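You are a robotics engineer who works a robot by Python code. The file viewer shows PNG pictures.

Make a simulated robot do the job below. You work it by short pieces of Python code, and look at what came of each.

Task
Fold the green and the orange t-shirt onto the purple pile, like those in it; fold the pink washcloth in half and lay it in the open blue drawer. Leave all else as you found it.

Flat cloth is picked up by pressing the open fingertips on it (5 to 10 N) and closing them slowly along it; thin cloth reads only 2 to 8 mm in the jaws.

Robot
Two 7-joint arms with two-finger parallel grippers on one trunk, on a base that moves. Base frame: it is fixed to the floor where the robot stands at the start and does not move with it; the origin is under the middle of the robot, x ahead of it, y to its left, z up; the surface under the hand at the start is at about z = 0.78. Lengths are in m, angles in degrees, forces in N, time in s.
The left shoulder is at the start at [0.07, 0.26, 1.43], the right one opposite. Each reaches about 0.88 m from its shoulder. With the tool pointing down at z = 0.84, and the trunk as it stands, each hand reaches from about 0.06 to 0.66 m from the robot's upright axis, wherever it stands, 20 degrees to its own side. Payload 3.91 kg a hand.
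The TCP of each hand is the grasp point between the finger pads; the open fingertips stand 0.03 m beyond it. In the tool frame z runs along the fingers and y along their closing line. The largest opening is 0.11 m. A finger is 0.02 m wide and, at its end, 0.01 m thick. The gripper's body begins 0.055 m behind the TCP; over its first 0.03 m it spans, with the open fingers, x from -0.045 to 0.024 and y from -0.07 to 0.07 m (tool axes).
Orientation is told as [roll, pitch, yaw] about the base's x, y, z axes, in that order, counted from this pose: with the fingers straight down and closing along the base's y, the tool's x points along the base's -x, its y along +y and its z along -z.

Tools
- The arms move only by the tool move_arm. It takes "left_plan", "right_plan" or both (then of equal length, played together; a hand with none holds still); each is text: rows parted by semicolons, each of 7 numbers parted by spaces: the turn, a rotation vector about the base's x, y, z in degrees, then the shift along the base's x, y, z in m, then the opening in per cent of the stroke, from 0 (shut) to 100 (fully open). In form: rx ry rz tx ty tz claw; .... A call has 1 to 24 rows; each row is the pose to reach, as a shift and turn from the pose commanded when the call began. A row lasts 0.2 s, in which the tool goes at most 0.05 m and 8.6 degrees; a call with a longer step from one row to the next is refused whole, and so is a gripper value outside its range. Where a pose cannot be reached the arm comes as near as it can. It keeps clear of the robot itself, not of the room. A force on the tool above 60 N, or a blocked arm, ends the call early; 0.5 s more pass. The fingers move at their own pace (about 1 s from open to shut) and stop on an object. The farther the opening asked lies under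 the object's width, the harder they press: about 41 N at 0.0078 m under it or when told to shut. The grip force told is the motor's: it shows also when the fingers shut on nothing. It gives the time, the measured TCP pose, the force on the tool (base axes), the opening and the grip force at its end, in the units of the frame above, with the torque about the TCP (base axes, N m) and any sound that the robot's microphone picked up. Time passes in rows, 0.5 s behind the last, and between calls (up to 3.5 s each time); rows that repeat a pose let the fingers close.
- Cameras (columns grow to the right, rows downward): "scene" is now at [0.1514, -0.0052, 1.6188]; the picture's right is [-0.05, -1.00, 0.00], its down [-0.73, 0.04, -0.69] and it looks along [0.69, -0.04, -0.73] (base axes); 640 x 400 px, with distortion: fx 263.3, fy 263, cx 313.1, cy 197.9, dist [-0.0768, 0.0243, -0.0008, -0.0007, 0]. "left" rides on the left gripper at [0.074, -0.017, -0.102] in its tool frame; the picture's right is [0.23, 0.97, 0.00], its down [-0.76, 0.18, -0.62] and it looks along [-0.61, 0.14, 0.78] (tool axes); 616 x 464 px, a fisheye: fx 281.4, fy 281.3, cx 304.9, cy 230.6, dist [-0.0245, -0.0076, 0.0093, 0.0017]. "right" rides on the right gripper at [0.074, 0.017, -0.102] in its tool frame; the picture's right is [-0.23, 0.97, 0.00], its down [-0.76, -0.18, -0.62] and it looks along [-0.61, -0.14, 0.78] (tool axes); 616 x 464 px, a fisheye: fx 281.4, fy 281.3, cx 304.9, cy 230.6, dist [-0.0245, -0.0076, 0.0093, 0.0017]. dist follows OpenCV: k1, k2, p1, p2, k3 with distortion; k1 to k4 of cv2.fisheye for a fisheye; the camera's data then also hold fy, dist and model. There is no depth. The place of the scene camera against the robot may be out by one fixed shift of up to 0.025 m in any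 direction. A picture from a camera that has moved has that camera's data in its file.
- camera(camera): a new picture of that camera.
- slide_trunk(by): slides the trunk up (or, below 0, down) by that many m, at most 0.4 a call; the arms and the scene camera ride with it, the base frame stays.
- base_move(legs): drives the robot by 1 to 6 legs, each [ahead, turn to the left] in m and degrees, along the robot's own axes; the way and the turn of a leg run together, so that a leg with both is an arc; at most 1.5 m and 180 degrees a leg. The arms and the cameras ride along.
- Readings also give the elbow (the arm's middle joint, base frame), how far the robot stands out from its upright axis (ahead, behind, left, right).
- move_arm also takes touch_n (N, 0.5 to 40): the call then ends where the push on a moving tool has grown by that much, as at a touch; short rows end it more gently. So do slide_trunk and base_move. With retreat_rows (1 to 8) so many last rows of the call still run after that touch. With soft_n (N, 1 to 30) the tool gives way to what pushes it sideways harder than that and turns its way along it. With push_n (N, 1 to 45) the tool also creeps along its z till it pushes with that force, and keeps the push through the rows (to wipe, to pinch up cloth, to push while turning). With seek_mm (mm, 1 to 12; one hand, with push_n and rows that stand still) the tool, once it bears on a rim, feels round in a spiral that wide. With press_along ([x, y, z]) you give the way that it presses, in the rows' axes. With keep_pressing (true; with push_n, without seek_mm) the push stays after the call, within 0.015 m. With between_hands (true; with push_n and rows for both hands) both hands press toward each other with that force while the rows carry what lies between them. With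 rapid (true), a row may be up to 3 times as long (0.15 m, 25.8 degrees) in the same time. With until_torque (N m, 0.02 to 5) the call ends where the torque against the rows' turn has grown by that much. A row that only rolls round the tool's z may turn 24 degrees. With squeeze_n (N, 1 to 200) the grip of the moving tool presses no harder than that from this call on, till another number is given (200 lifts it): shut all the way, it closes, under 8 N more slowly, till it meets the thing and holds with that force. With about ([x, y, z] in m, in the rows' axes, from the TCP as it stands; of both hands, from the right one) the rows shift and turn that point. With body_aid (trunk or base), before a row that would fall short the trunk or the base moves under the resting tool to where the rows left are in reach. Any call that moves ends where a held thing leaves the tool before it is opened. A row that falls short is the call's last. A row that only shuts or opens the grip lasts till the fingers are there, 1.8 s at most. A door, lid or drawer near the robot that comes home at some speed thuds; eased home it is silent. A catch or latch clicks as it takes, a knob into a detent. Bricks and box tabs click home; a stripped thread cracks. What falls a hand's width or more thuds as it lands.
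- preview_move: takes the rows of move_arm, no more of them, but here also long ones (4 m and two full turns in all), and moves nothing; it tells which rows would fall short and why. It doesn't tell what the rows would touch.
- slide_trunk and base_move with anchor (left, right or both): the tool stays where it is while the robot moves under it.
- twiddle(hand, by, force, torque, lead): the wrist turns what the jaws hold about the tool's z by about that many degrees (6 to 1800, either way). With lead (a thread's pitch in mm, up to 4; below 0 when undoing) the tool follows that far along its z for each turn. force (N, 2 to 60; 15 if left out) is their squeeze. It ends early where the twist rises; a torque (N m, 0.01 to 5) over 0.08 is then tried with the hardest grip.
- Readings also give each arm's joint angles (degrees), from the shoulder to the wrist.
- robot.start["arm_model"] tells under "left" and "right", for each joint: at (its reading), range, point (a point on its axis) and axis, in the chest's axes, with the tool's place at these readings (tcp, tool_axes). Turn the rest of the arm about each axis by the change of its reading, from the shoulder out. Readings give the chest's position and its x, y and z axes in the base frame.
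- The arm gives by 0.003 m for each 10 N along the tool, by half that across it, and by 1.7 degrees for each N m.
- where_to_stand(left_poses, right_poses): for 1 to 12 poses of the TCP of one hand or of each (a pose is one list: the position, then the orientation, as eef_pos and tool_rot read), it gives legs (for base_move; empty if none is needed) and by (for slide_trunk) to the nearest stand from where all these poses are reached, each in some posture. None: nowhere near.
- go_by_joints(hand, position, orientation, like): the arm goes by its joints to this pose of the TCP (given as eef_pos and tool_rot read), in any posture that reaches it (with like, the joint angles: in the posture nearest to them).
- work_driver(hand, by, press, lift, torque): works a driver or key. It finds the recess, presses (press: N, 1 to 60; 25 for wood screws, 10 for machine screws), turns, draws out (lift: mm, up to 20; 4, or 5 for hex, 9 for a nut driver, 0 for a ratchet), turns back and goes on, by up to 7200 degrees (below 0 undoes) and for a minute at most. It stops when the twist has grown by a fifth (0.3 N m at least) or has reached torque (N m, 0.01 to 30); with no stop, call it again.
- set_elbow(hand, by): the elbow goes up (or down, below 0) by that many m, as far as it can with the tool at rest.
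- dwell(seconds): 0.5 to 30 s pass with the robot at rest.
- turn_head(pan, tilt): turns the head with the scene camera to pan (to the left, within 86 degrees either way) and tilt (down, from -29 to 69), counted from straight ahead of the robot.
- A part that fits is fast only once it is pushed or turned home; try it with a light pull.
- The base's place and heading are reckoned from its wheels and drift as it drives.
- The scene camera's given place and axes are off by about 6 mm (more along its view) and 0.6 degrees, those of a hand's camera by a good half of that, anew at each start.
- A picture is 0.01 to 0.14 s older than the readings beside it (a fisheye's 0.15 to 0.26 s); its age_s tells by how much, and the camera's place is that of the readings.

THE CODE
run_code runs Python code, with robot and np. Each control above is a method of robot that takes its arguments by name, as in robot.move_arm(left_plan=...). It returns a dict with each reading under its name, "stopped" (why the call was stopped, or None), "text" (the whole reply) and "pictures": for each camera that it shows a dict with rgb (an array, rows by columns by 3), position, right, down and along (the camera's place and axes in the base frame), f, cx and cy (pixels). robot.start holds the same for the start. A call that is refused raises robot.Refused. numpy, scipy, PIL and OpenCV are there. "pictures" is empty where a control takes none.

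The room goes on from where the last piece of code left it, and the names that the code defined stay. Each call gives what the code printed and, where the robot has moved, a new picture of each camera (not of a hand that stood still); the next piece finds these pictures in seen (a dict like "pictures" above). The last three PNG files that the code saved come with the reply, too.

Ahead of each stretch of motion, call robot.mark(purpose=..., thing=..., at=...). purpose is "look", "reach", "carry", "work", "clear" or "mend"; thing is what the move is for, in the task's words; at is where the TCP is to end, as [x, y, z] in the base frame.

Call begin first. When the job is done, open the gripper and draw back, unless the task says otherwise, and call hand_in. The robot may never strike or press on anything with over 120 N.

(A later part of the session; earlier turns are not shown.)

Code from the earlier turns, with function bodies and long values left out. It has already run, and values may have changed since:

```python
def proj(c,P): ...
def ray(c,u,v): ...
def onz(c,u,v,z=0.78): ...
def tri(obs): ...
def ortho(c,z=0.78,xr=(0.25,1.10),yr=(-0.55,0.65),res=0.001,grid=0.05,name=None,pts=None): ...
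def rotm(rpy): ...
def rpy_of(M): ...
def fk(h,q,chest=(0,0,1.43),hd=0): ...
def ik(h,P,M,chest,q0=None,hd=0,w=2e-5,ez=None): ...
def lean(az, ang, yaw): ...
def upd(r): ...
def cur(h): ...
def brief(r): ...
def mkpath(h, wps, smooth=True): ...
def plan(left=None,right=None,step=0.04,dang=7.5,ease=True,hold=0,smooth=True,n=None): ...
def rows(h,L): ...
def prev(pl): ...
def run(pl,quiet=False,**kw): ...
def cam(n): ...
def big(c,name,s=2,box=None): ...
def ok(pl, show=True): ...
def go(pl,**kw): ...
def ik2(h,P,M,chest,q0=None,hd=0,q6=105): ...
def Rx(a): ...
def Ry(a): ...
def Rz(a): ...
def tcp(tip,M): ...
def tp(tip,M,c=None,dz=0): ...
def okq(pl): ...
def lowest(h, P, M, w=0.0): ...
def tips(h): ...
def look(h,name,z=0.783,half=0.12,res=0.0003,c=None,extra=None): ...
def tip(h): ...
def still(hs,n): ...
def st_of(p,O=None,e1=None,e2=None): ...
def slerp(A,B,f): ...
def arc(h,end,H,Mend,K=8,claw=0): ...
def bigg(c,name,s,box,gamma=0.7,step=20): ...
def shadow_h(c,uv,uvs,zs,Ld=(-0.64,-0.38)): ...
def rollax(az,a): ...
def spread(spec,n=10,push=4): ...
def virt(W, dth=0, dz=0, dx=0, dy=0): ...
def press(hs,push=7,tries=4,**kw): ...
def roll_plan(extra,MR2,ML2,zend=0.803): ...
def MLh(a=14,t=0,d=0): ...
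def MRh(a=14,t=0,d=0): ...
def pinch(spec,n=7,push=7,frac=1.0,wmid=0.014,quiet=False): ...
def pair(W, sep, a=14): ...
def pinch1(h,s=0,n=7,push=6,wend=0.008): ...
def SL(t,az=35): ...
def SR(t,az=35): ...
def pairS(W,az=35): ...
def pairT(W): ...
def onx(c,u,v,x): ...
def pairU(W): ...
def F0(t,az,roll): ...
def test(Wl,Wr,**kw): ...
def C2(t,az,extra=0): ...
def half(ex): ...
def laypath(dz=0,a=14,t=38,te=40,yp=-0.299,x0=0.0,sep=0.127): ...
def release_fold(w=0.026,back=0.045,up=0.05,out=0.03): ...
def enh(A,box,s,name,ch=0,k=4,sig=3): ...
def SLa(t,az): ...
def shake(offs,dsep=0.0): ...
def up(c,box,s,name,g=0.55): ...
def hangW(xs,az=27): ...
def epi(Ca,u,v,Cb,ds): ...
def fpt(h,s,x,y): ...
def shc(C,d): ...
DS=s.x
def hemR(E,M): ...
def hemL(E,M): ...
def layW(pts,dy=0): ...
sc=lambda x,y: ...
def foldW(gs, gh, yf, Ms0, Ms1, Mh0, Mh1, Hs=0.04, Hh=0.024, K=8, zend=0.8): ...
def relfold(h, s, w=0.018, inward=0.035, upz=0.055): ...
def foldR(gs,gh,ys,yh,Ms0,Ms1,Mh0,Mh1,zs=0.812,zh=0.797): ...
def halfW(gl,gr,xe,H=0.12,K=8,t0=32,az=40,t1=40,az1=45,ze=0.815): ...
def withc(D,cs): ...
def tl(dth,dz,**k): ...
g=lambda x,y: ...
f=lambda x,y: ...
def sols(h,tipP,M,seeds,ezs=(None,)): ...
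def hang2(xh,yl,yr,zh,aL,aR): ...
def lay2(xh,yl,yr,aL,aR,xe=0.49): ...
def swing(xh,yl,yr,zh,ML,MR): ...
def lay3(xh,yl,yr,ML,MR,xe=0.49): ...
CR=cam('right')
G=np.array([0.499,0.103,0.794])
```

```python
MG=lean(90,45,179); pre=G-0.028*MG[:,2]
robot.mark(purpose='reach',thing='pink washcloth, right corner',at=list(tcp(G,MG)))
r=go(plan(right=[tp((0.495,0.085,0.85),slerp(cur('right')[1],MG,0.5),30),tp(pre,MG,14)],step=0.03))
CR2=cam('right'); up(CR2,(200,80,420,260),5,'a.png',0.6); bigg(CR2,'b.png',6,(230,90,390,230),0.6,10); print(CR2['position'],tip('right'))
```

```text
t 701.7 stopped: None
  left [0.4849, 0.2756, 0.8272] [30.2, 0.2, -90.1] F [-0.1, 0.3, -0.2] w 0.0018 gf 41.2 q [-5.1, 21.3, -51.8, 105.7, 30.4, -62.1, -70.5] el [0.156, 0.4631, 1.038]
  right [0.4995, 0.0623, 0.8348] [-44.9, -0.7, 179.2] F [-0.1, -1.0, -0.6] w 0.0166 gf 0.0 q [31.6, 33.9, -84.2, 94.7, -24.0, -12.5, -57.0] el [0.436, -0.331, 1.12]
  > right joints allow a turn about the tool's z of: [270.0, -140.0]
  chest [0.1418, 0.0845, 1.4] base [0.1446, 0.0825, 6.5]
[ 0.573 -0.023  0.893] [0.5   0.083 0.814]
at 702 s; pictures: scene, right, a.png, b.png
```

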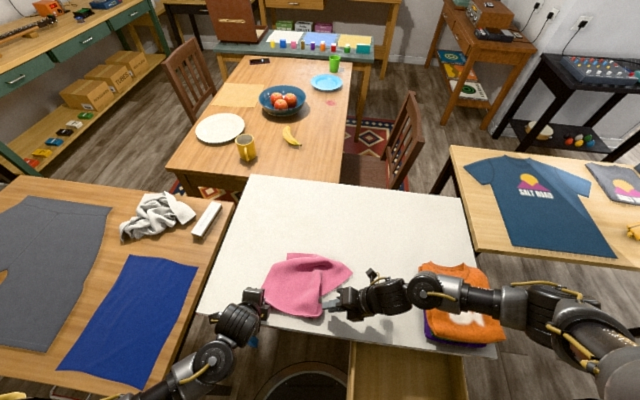

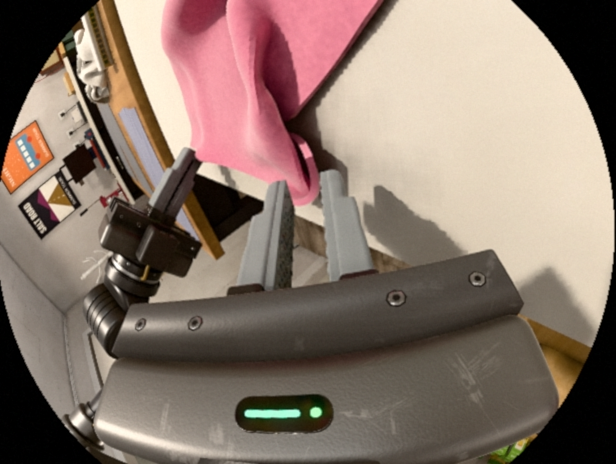

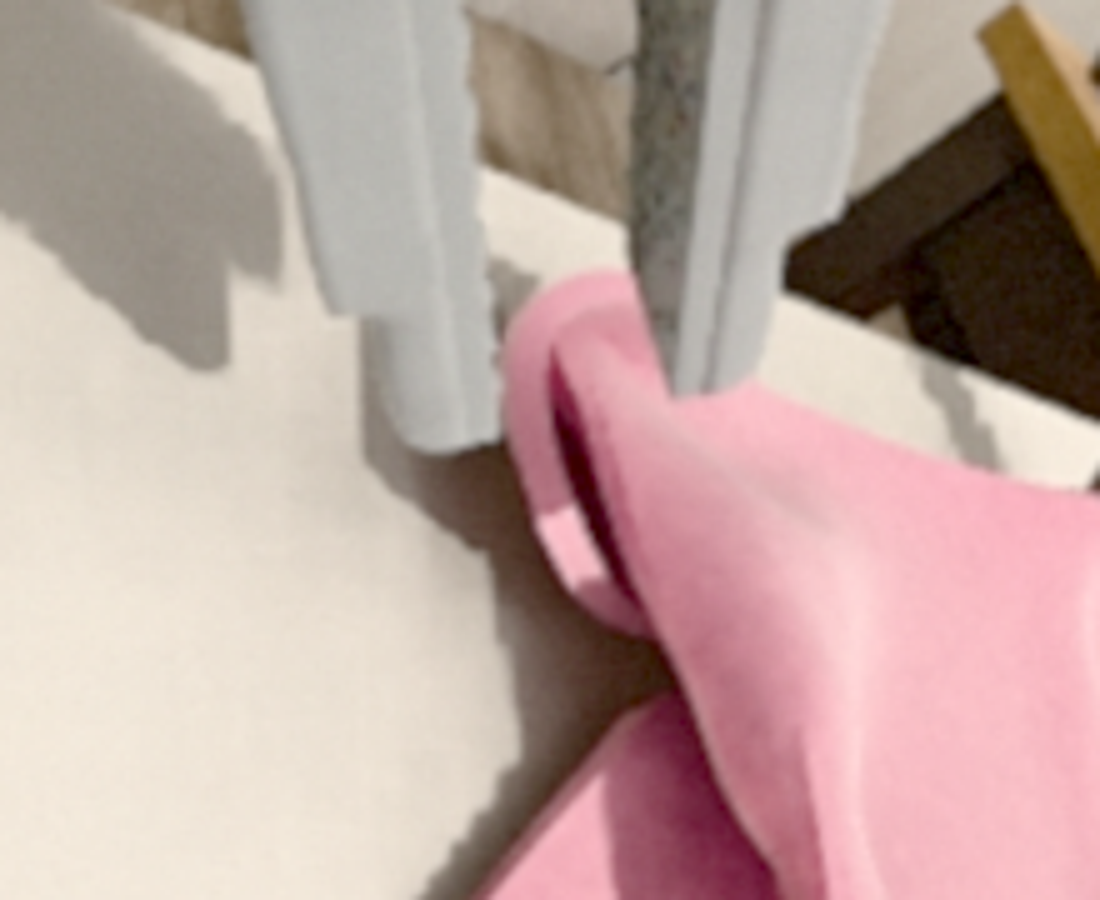

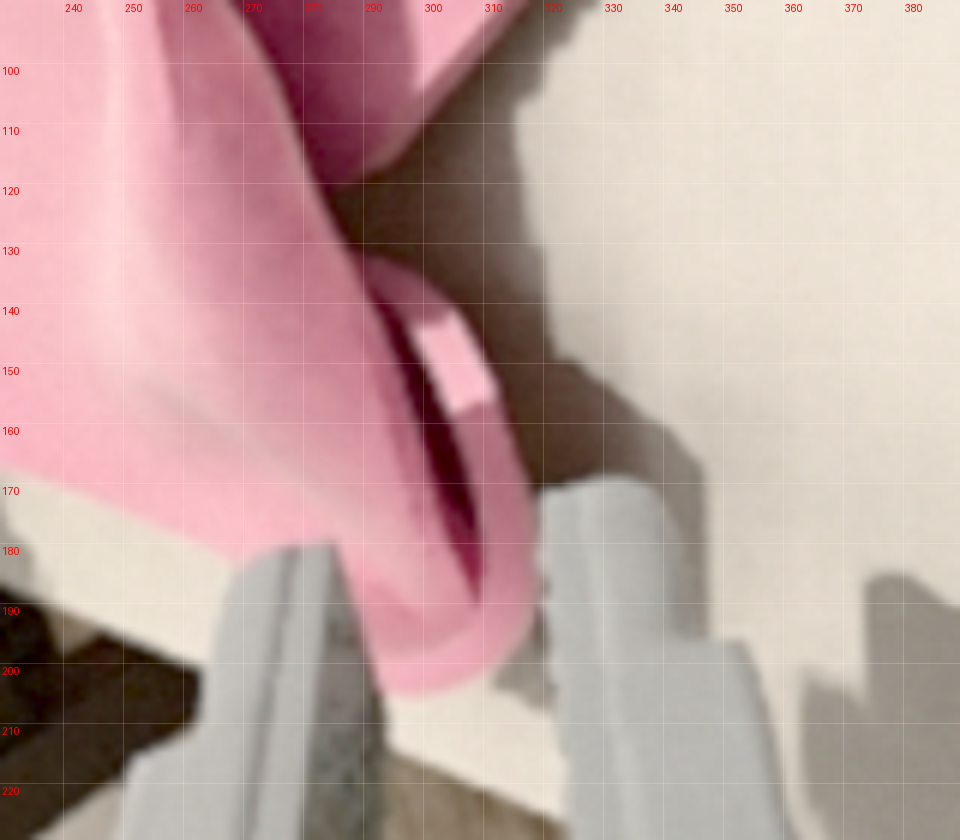

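```python
p,M=cur('right'); t0=tip('right')
for n,o in dict(Pmid=[(CR,266,124.5),(CR2,308.5,157.5)],Ptop=[(CR,266,127.5),(CR2,305,158.5)],Pbot=[(CR,266,121.5),(CR2,312,156.5)]).items():
    P_,e=tri(o); print(n,P_,e,'tool',M.T@(P_-t0))
# lip centre line and pleat outline, cut by planes x=const
for uv in((312,170),(313.5,182),(311,194),(298,160),(303,176),(300,141),(295,135)):
    d=ray(CR2,*uv); c=np.array(CR2['position'])
    print(uv,[ (np.round(c+d*(x-c[0])/d[0],3).tolist(),np.round(M.T@(c+d*(x-c[0])/d[0]-t0),3).tolist()) for x in(0.50,0.49)])
print(M)
```

```text
Pmid [0.511 0.091 0.799] [array([ 0.2, -1.3]), array([-1.5, -0.1])] tool [0.011 0.004 0.016]
Ptop [0.511 0.092 0.801] [array([ 0.2, -1.2]), array([-1.5, -0.1])] tool [0.011 0.002 0.015]
Pbot [0.511 0.09  0.797] [array([ 0.2, -1.2]), array([-1.5, -0.1])] tool [0.011 0.006 0.016]
(312, 170) [([0.5, 0.094, 0.796], [0.001, 0.005, 0.02]), ([0.49, 0.11, 0.782], [-0.01, 0.003, 0.041])]
(313.5, 182) [([0.5, 0.083, 0.806], [0.001, 0.005, 0.005]), ([0.49, 0.098, 0.794], [-0.009, 0.004, 0.024])]
(311, 194) [([0.5, 0.076, 0.816], [0.001, 0.004, -0.007]), ([0.49, 0.089, 0.805], [-0.01, 0.002, 0.01])]
(298, 160) [([0.5, 0.115, 0.788], [0.0, -0.004, 0.04]), ([0.49, 0.133, 0.774], [-0.01, -0.007, 0.063])]
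(303, 176) [([0.5, 0.094, 0.803], [0.0, -0.001, 0.015]), ([0.49, 0.11, 0.791], [-0.01, -0.003, 0.035])]
(300, 141) [([0.5, 0.14, 0.762], [0.0, -0.003, 0.076]), ([0.49, 0.162, 0.744], [-0.01, -0.006, 0.104])]
(295, 135) [([0.5, 0.155, 0.752], [0.0, -0.008, 0.094]), ([0.49, 0.18, 0.733], [-0.01, -0.011, 0.125])]
[[ 1.    -0.019  0.001]
 [-0.014 -0.708  0.706]
 [-0.012 -0.706 -0.708]]
at 702 s; pictures: none, as the robot has not moved
```

```python
T1=t0+0.010*M[:,2]+0.0035*M[:,1]+[-0.002,0,0]; T2=t0+0.0285*M[:,2]+0.0035*M[:,1]+[-0.002,0,0]
pl={'right':[tp(t0+0.5*(T1-t0),M,11.2),tp(T1,M,11.2),tp(T1+(T2-T1)*0.4,M,11.2),tp(T1+(T2-T1)*0.8,M,11.2),tp(T2,M,11.2),tp(T2,M,11.2),tp(T2,M,0),tp(T2,M,0)]}
r=go(pl)
CR3=cam('right'); up(CR3,(200,80,420,260),5,'a.png',0.6)
```

```text
t 703.9 stopped: None
  left [0.4849, 0.2755, 0.8272] [30.2, 0.2, -90.1] F [-0.3, 0.2, -0.4] w 0.0018 gf 40.3 q [-5.1, 21.3, -51.8, 105.8, 30.5, -62.1, -70.5] el [0.156, 0.4631, 1.038]
  right [0.4972, 0.08, 0.812] [-45.0, -0.7, 179.3] F [0.0, -0.8, -0.5] w 0.0026 gf 41.2 q [30.4, 30.1, -84.8, 89.1, -22.4, -11.3, -59.2] el [0.434, -0.309, 1.106]
  > right joints allow a turn about the tool's z of: [280.0, -140.0]
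  chest [0.1418, 0.0843, 1.4] base [0.1446, 0.0825, 6.5]
at 704 s; pictures: scene, right, a.png
```

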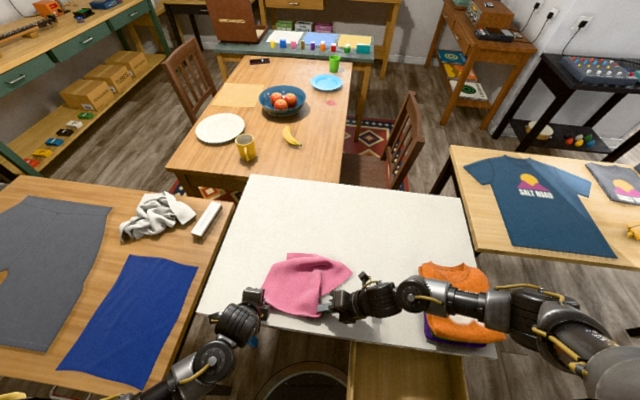

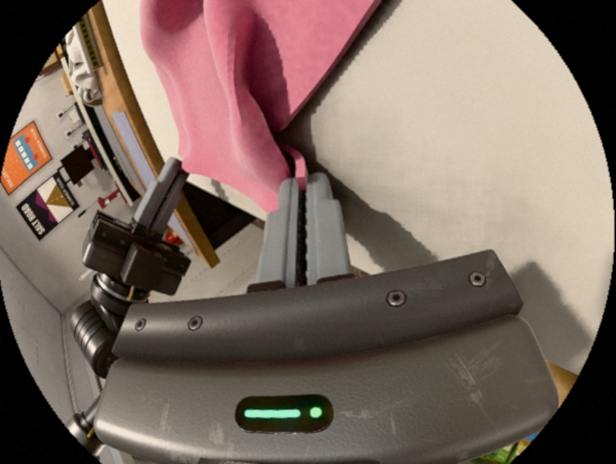

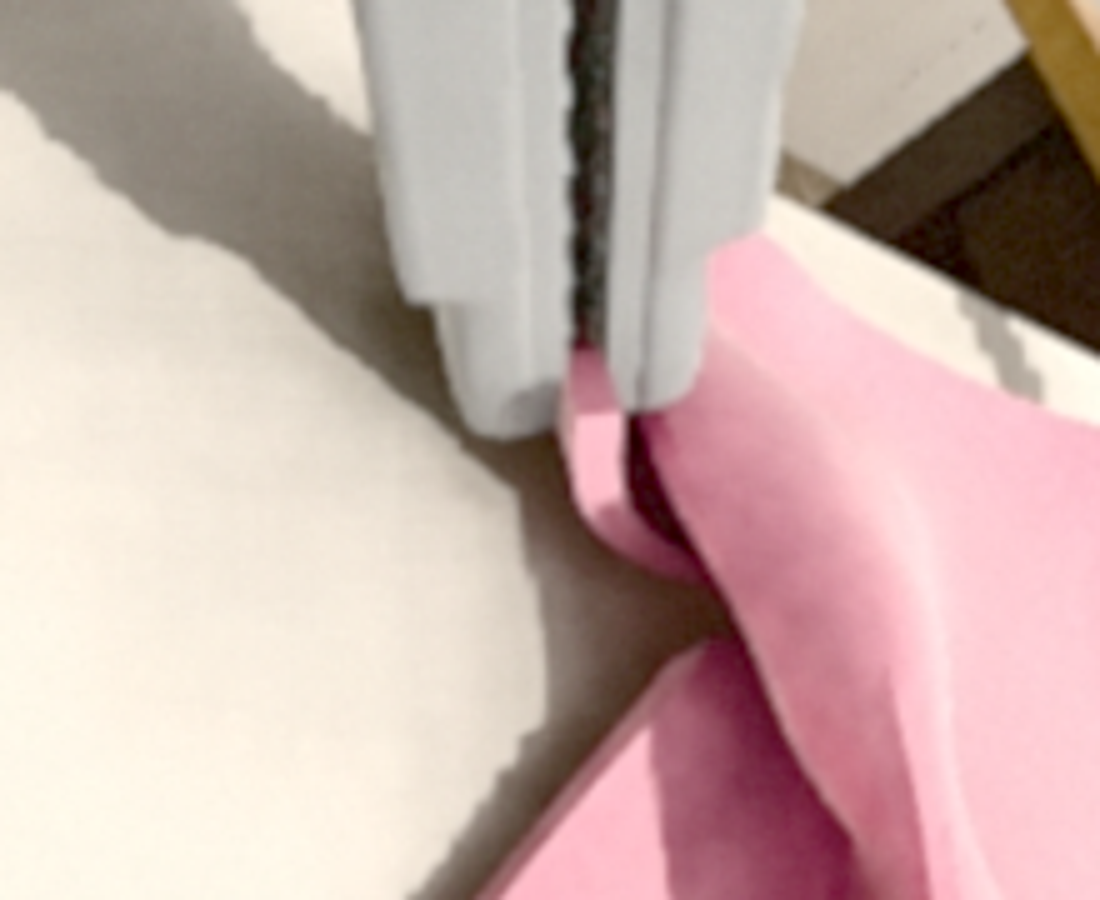

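```python
M0=cur('right')[1]; ME=MRh(5,30); ML=MLh(0,30)
Wr=[tp((0.505,0.09,0.83),slerp(M0,ME,0.3),0),tp((0.55,0.075,0.90),slerp(M0,ME,0.75),0),tp((0.63,0.062,0.99),ME,0),tp((0.72,0.055,1.055),ME,0)]
Wl=[tp((0.505,0.272,0.83),ML,0),tp((0.55,0.262,0.90),ML,0),tp((0.63,0.252,0.99),ML,0),tp((0.72,0.245,1.055),ML,0)]
robot.mark(purpose='work',thing='pink washcloth: lift it by both corners',at=list(Wr[-1][0]))
r=go(plan(left=Wl,right=Wr,step=0.03))
S=shc(cam('scene'),DS); big(S,'a.png',5,(230,140,430,300))
```

```text
t 708.0 stopped: None
  left [0.7047, 0.2443, 1.081] [29.9, -0.3, -90.1] F [-0.2, -0.3, -0.6] w 0.0021 gf 40.9 q [34.3, 6.6, -47.4, 104.0, 47.4, -104.0, -94.4] el [0.409, 0.397, 1.099]
  right [0.7057, 0.0519, 1.0812] [-29.8, -4.1, 92.7] F [-0.6, 0.1, -0.2] w 0.0026 gf 41.1 q [23.7, -1.9, -24.1, 109.7, -11.0, -104.3, -50.3] el [0.414, -0.121, 1.065]
  > left joints allow a turn about the tool's z of: [120.0, -40.0]
  > right joints allow a turn about the tool's z of: [20.0, -90.0]
  chest [0.1418, 0.0845, 1.3996] base [0.1446, 0.0825, 6.5]
at 708 s; pictures: scene, right, left, a.png
```

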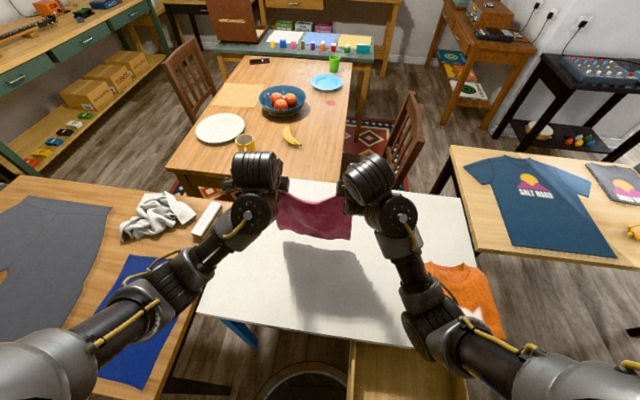

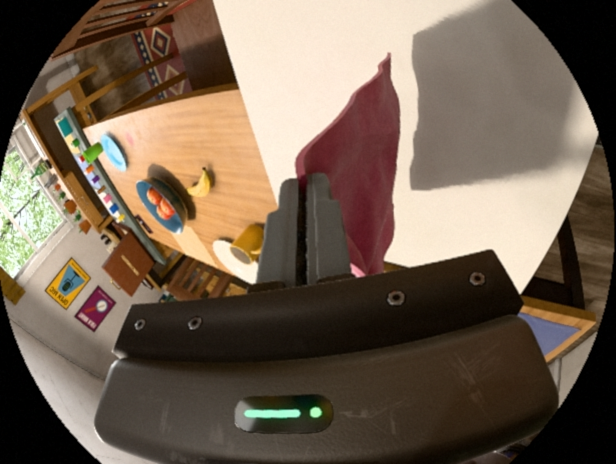

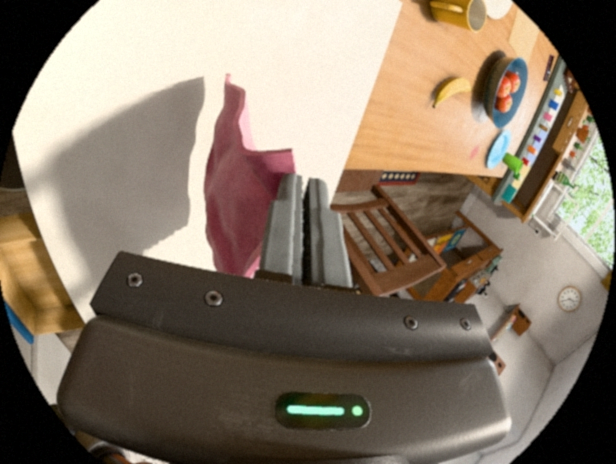

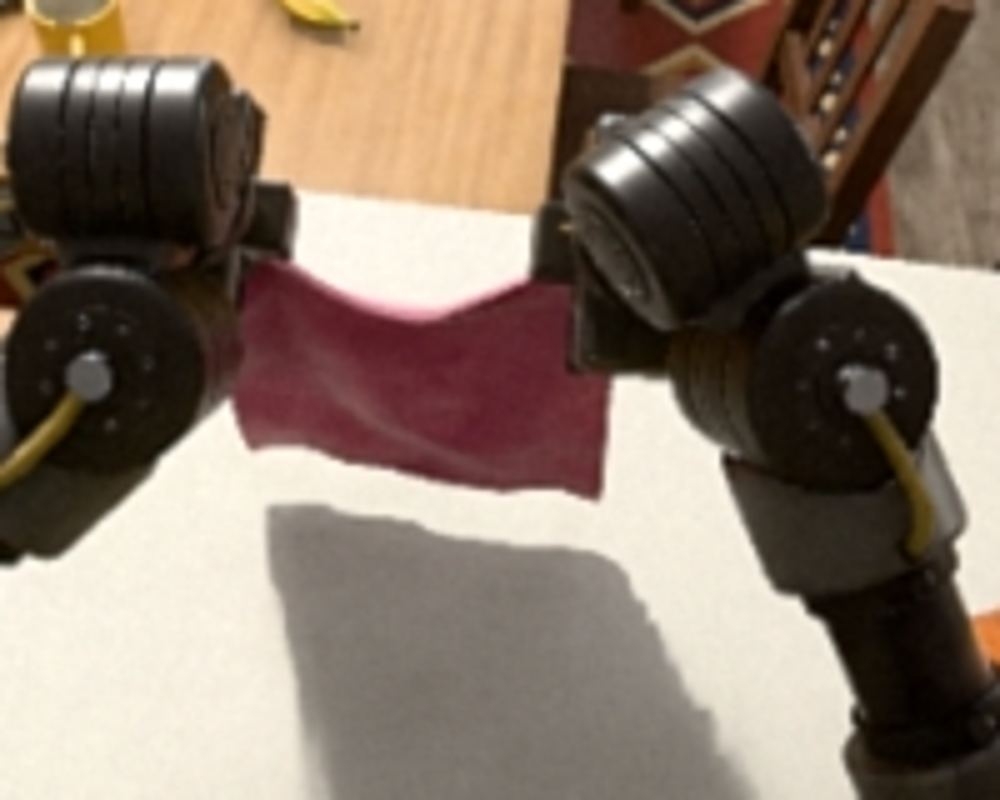

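```python
S=shc(cam('scene'),DS); CLc=cam('left'); CR=cam('right')
bigg(S,'a.png',10,(268,180,368,260),0.7,10); bigg(CLc,'b.png',5,(180,60,340,230),0.7,10); bigg(CR,'c.png',5,(280,20,440,200),0.7,10)
print(tri([(S,280,229.5),(CLc,227,73)]),tri([(S,350,239.5),(CR,389,53)]))
```

```text
(array([0.734, 0.266, 0.829]), [array([ 0.1, -0.1]), array([-0.4, -0.3])]) (array([0.728, 0.026, 0.814]), [array([0.2, 0.2]), array([-0.4,  0.5])])
at 712 s; pictures: a.png, b.png, c.png
```

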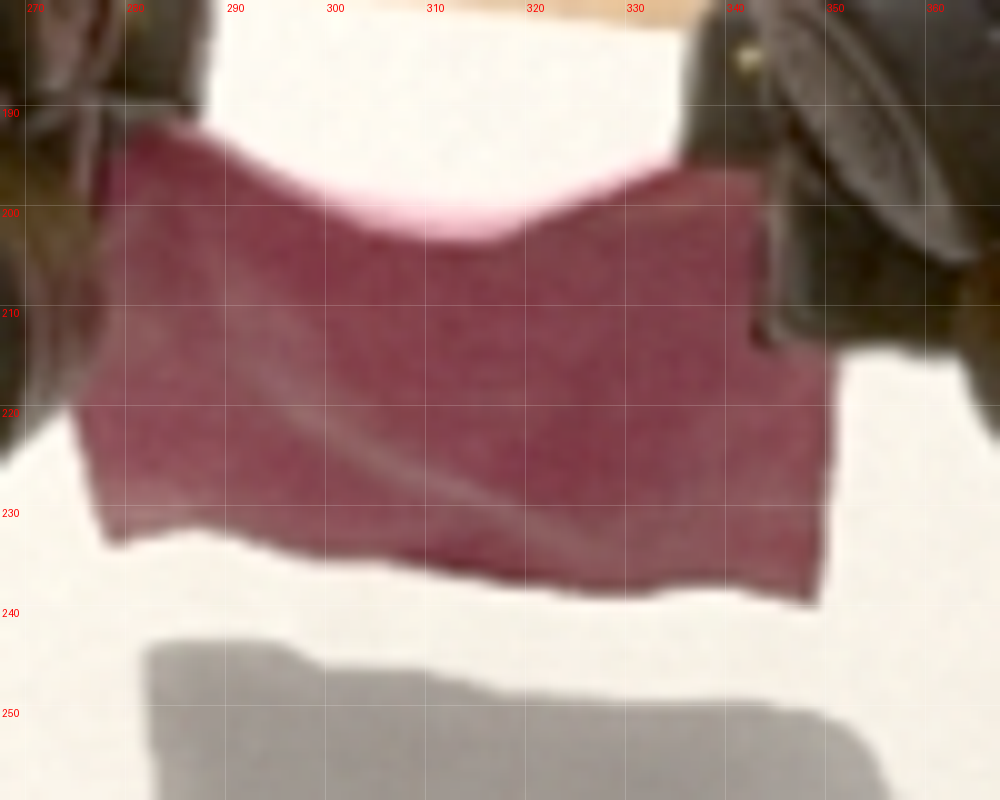

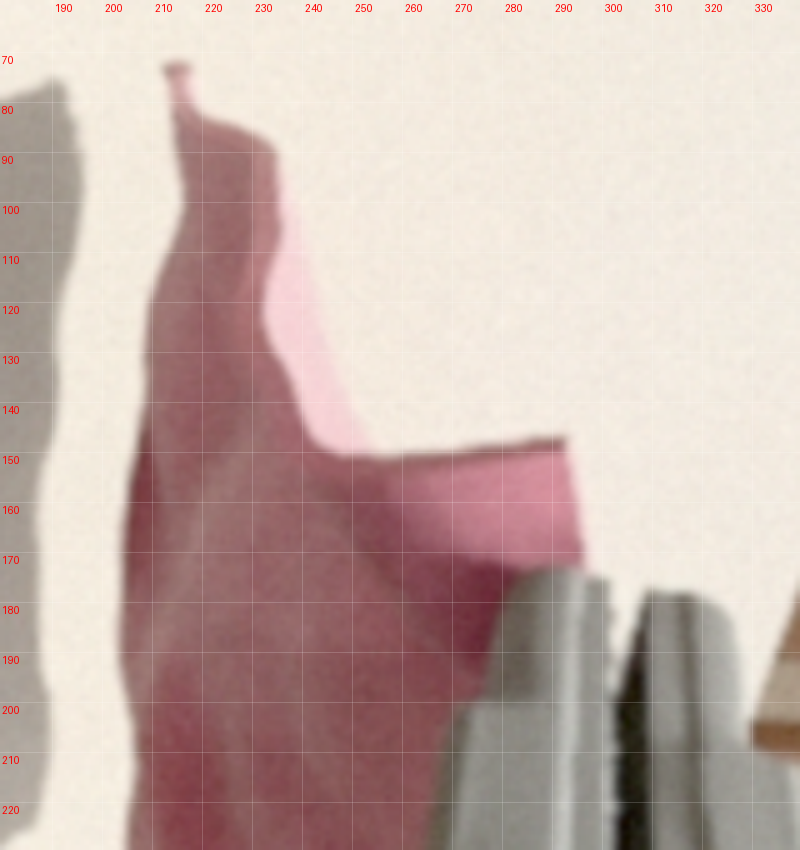

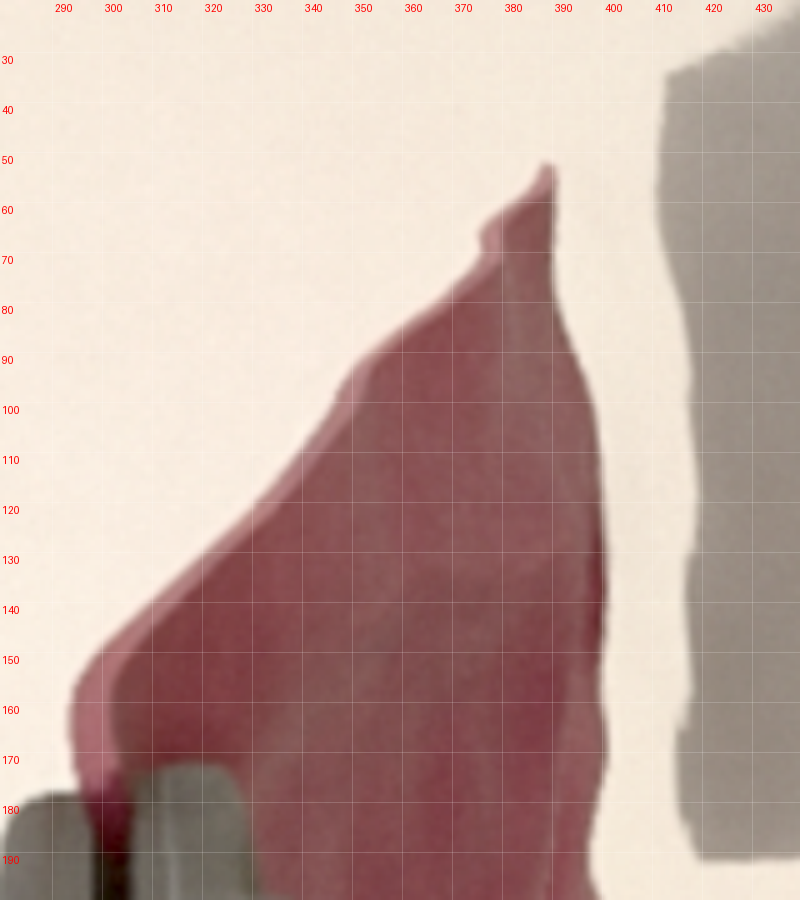

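```python
P=[(0.69,1.018),(0.62,0.965),(0.54,0.905),(0.485,0.865)]
Wl=[tp((x,0.248,z-d),ML,0) for (x,z),d in zip(P,(0.010,0.008,0.004,0.0))]; Wr=[tp((x,0.052,z),ME,0) for x,z in P]
robot.mark(purpose='work',thing='pink washcloth: lay its lower half flat',at=list(Wr[-1][0]))
r=go(plan(left=Wl,right=Wr,step=0.022))
S=shc(cam('scene'),DS); ortho(S,z=0.783,xr=(0.40,0.80),yr=(-0.08,0.38),res=0.0005,grid=0.05,name='a.png',pts=tips('left')+tips('right'))
```

```text
t 715.4 stopped: None
  left [0.4701, 0.249, 0.8904] [29.8, 0.1, -90.1] F [0.0, 0.3, -0.1] w 0.0018 gf 40.6 q [34.8, 28.1, -112.5, 117.1, 59.9, -82.4, -45.8] el [0.352, 0.524, 1.108]
  right [0.4693, 0.0495, 0.8905] [-30.3, -4.6, 92.4] F [-0.3, 0.2, -0.3] w 0.0026 gf 41.1 q [32.1, 23.2, -94.5, 115.9, -20.9, -90.9, 30.8] el [0.442, -0.265, 1.093]
  > left joints allow a turn about the tool's z of: [250.0, -240.0]
  > right joints allow a turn about the tool's z of: [190.0, -230.0]
  chest [0.1418, 0.0844, 1.3996] base [0.1446, 0.0825, 6.5]
at 715 s; pictures: scene, right, left, a.png
```

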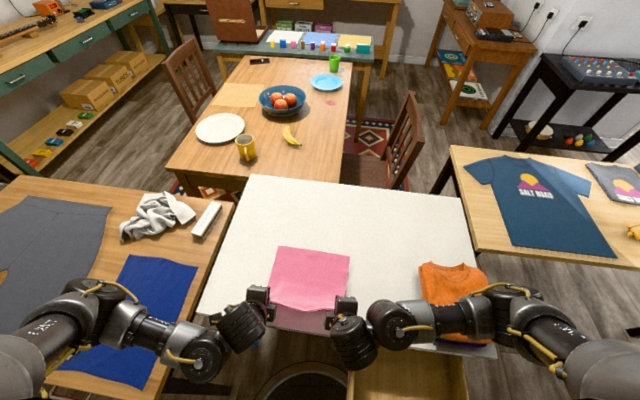

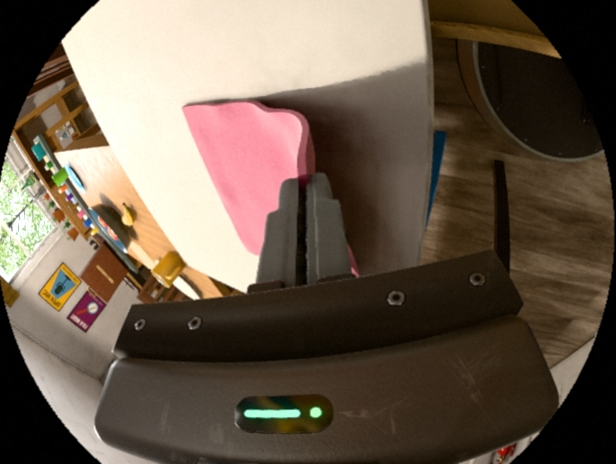

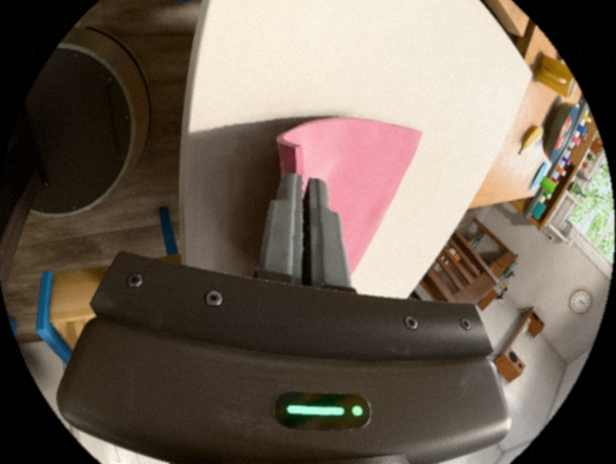

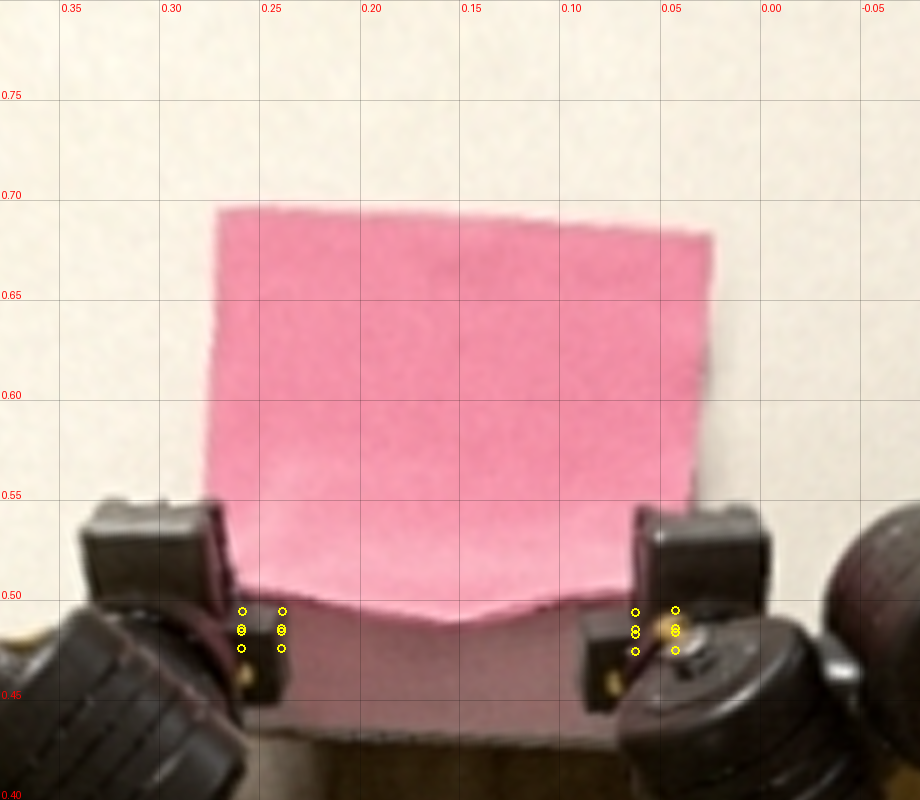

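```python
CLc=cam('left'); CR=cam('right')
Sf=onz(CLc,422,132,0.784); Rf=onz(CR,184,106,0.784); print(Sf,Rf,np.linalg.norm(Sf-Rf))
up(CLc,(240,100,360,200),7,'a.png',0.7); up(CR,(240,90,360,200),7,'b.png',0.7)
def foldP(eL,eR,te,aL=0,aR=5,d=0):
    prof=[(0.30,0.885,20),(0.66,0.862,6),(0.90,0.822,te*0.7),(1.0,0.797,te)]
    l0,r0=tip('left'),tip('right'); Wl=[];Wr=[]
    for f,z,t in prof:
        a=l0+(np.r_[eL,0]-l0)*f; a[2]=z; b=r0+(np.r_[eR,0]-r0)*f; b[2]=z
        Wl.append(tp(a,MLh(aL,t,d*f),0)); Wr.append(tp(b,MRh(aR,t,d*f),0))
    return Wl,Wr
for te in(0,-10,-20):
    Wl,Wr=foldP((0.685,0.240),(0.675,0.037),te,d=-3); print(te,okq(plan(left=Wl,right=Wr,step=0.02)))
```

```text
[0.69  0.263 0.784] [0.675 0.019 0.784] 0.2442674433940338
0 OK
-10 right rows 11-14/14 the arm would meet the robot's body; short by 0.01 m and 2.0 degrees; another posture of t
-20 left rows 13-14/14 the arm is stretched; short by 0.004 m and 1.0 degrees; the last pose is in reach with the | right rows 11-14/14 the arm would meet the robot's body; short by 0.01 m and 3.0 degrees; another posture of t
at 715 s; pictures: scene, a.png, b.png
```

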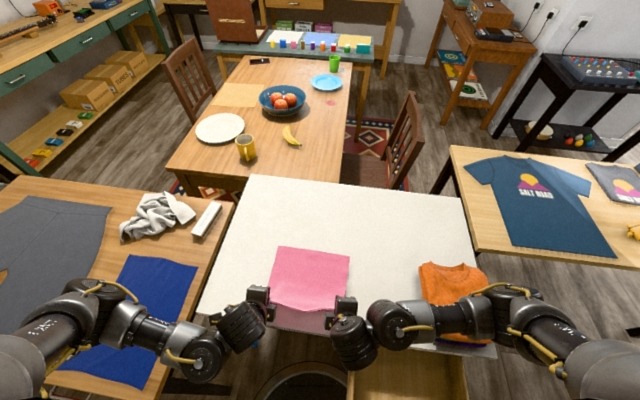

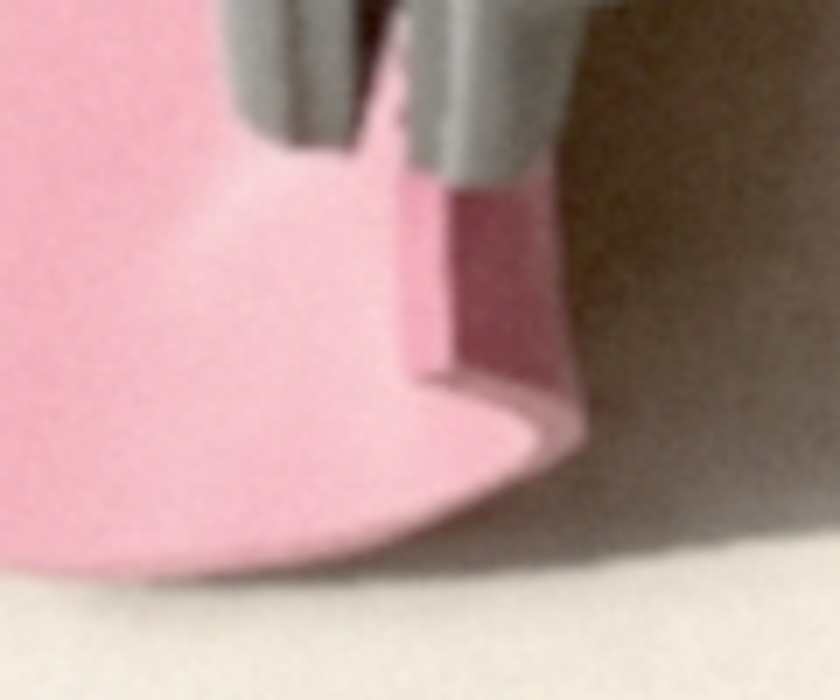

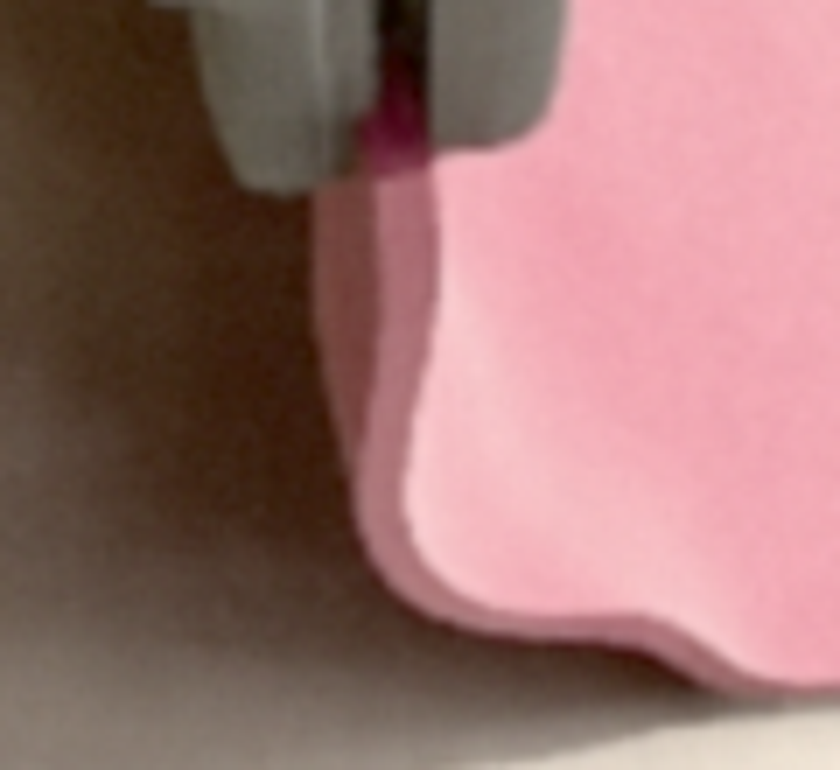

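```python
Wl,Wr=foldP((0.680,0.234),(0.668,0.031),0,d=-3)
robot.mark(purpose='work',thing='pink washcloth: fold in half',at=list(Wr[-1][0]))
r=go(plan(left=Wl,right=Wr,step=0.02))
S=shc(cam('scene'),DS); ortho(S,z=0.788,xr=(0.48,0.76),yr=(-0.06,0.34),res=0.0004,grid=0.05,name='a.png',pts=tips('left')+tips('right'))
CLc=cam('left'); CR=cam('right'); up(CLc,(140,80,420,280),3.5,'b.png',0.8); up(CR,(200,80,480,280),3.5,'c.png',0.8)
```

```text
t 719.7 stopped: None
  left [0.6801, 0.2336, 0.8275] [0.3, -0.1, -92.7] F [-0.2, -0.3, -0.2] w 0.0018 gf 40.9 q [26.7, -9.0, -17.5, 55.9, -1.0, -83.7, -78.5] el [0.383, 0.304, 1.081]
  right [0.6682, 0.028, 0.8271] [-0.1, -4.9, 87.0] F [-0.1, -0.1, -0.5] w 0.0026 gf 40.9 q [18.4, -6.9, -8.8, 69.4, -15.2, -86.7, -54.8] el [0.381, -0.1, 1.054]
  > left joints allow a turn about the tool's z of: [230.0, -30.0]
  > right joints allow a turn about the tool's z of: [40.0, -260.0]
  chest [0.1417, 0.0845, 1.3999] base [0.1446, 0.0825, 6.5]
at 720 s; pictures: scene, right, left, a.png, b.png, c.png
```

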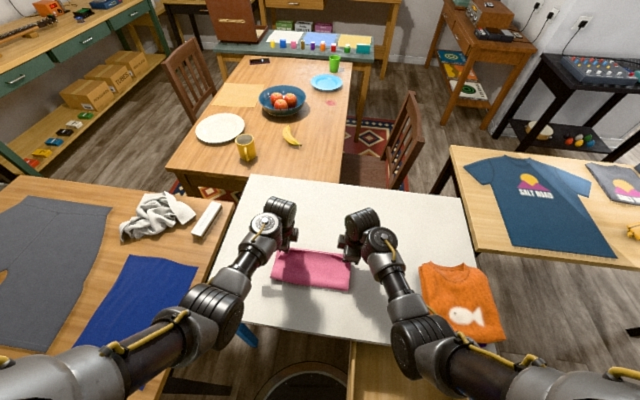

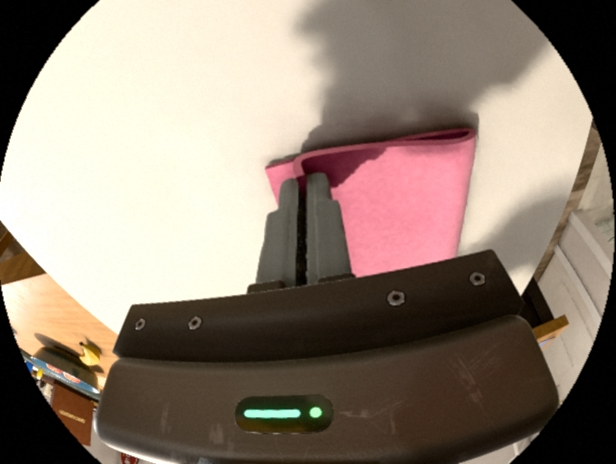

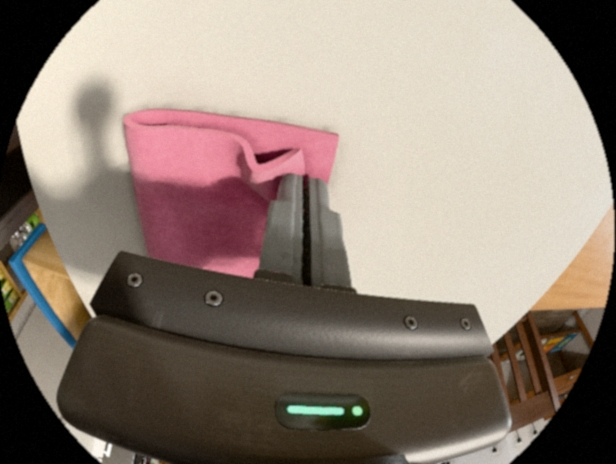

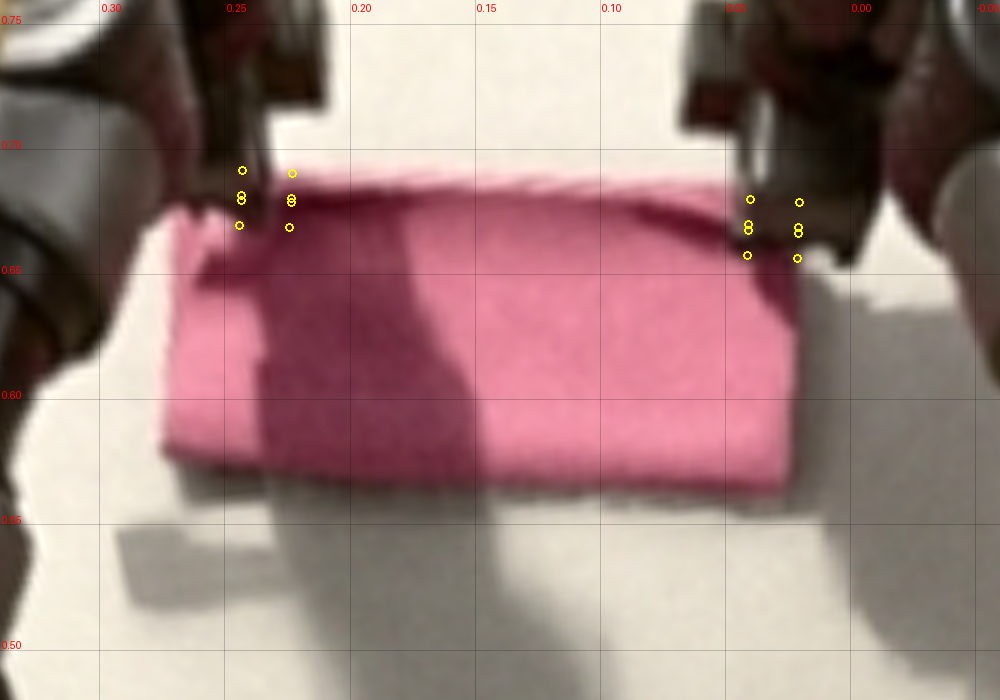

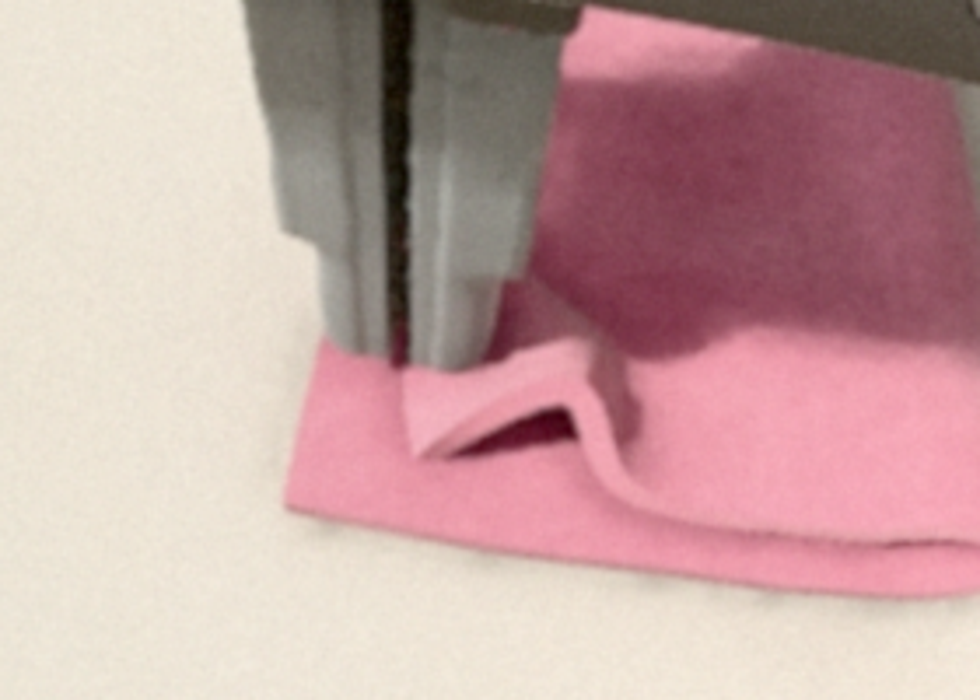

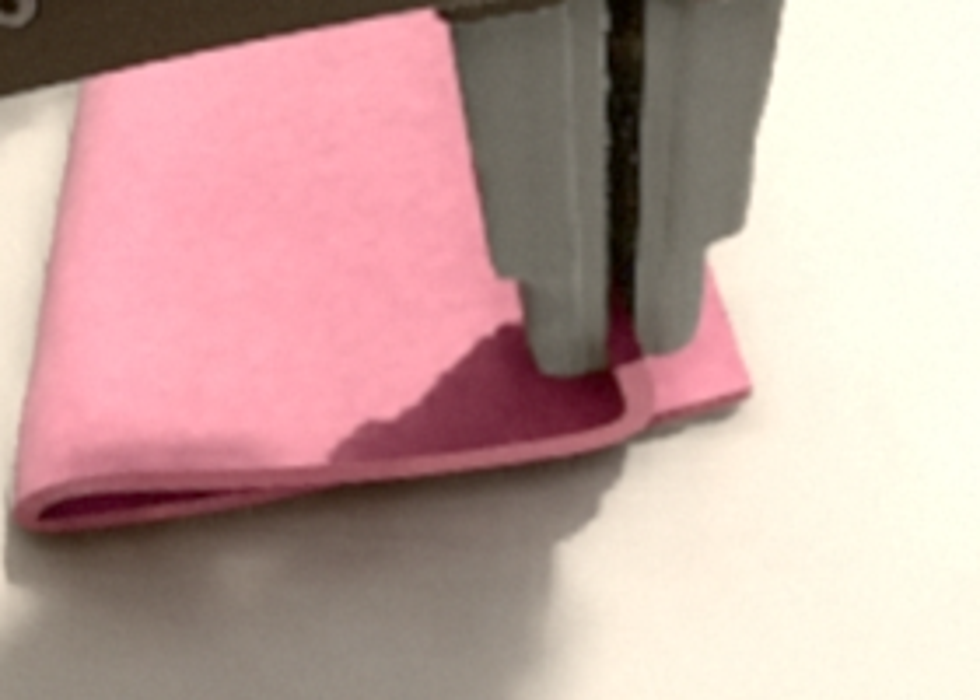

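```python
print('S',onz(CLc,420-288/3.5,280-505/3.5,0.784),'Q',[onz(CLc,420-420/3.5,280-455/3.5,z) for z in(0.788,0.793)],'side',onz(CLc,420-700/3.5,280-525/3.5,0.788),onz(CLc,420-700/3.5,280-575/3.5,0.784))
print('R',onz(CR,480-750/3.5,280-388/3.5,0.784),'side',onz(CR,480-560/3.5,280-437/3.5,0.788),'foldR',onz(CR,480-18/3.5,280-512/3.5,0.788),'foldL',onz(CLc,124,120,0.788))
print(tip('left'),tip('right'))
```

```text
S [0.692 0.261 0.784] Q [array([0.674, 0.25 , 0.788]), array([0.673, 0.252, 0.793])] side [0.629 0.256 0.788] [0.628 0.263 0.784]
R [0.688 0.019 0.784] side [0.656 0.018 0.788] foldR [0.564 0.023 0.788] foldL [0.567 0.259 0.788]
[0.68  0.234 0.798] [0.668 0.031 0.797]
at 720 s; pictures: none, as the robot has not moved
```

```python
def drawerW(sep,a,yc=-0.15,d=-2,te=0):
    return pair([((0.39,yc,0.80),10,d),((0.385,yc,0.765),10,d),((0.345,yc,0.715),5,d),((0.30,yc,0.665),te,d)],sep,a)
for a in (8,14,20):
  for sep in (0.15,0.17):
    G0=pair([((0.57,0.141,0.83),0,-1),((0.565,0.141,0.787),0,-1),((0.57,0.141,0.93),10,-1)],sep,a)
    print('a',a,'sep',sep,'grasp',okq(plan(**G0)))
    D=drawerW(sep,a)
    for kw in (dict(dx=-0.24,dy=-0.027,dth=-31,dz=0.10),dict(dx=-0.234,dy=0.037,dth=-38,dz=0.10),dict(dx=-0.24,dy=-0.027,dth=-31,dz=0.05)):
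        print('    ',kw,okq(plan(left=G0['left']+virt(D['left'],**kw),right=G0['right']+virt(D['right'],**kw))))
```

```text
a 8 sep 0.15 grasp OK
     {'dx': -0.24, 'dy': -0.027, 'dth': -31, 'dz': 0.1} OK
     {'dx': -0.234, 'dy': 0.037, 'dth': -38, 'dz': 0.1} OK
     {'dx': -0.24, 'dy': -0.027, 'dth': -31, 'dz': 0.05} OK
a 8 sep 0.17 grasp OK
     {'dx': -0.24, 'dy': -0.027, 'dth': -31, 'dz': 0.1} OK
     {'dx': -0.234, 'dy': 0.037, 'dth': -38, 'dz': 0.1} OK
     {'dx': -0.24, 'dy': -0.027, 'dth': -31, 'dz': 0.05} OK
a 14 sep 0.15 grasp OK
     {'dx': -0.24, 'dy': -0.027, 'dth': -31, 'dz': 0.1} OK
     {'dx': -0.234, 'dy': 0.037, 'dth': -38, 'dz': 0.1} OK
     {'dx': -0.24, 'dy': -0.027, 'dth': -31, 'dz': 0.05} OK
a 14 sep 0.17 grasp OK
     {'dx': -0.24, 'dy': -0.027, 'dth': -31, 'dz': 0.1} OK
     {'dx': -0.234, 'dy': 0.037, 'dth': -38, 'dz': 0.1} OK
     {'dx': -0.24, 'dy': -0.027, 'dth': -31, 'dz': 0.05} OK
a 20 sep 0.15 grasp OK
     {'dx': -0.24, 'dy': -0.027, 'dth': -31, 'dz': 0.1} OK
     {'dx': -0.234, 'dy': 0.037, 'dth': -38, 'dz': 0.1} OK
     {'dx': -0.24, 'dy': -0.027, 'dth': -31, 'dz': 0.05} OK
a 20 sep 0.17 grasp OK
     {'dx': -0.24, 'dy': -0.027, 'dth': -31, 'dz': 0.1} OK
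     {'dx': -0.234, 'dy': 0.037, 'dth': -38, 'dz': 0.1} OK
     {'dx': -0.24, 'dy': -0.027, 'dth': -31, 'dz': 0.05} OK
at 720 s; pictures: scene
```

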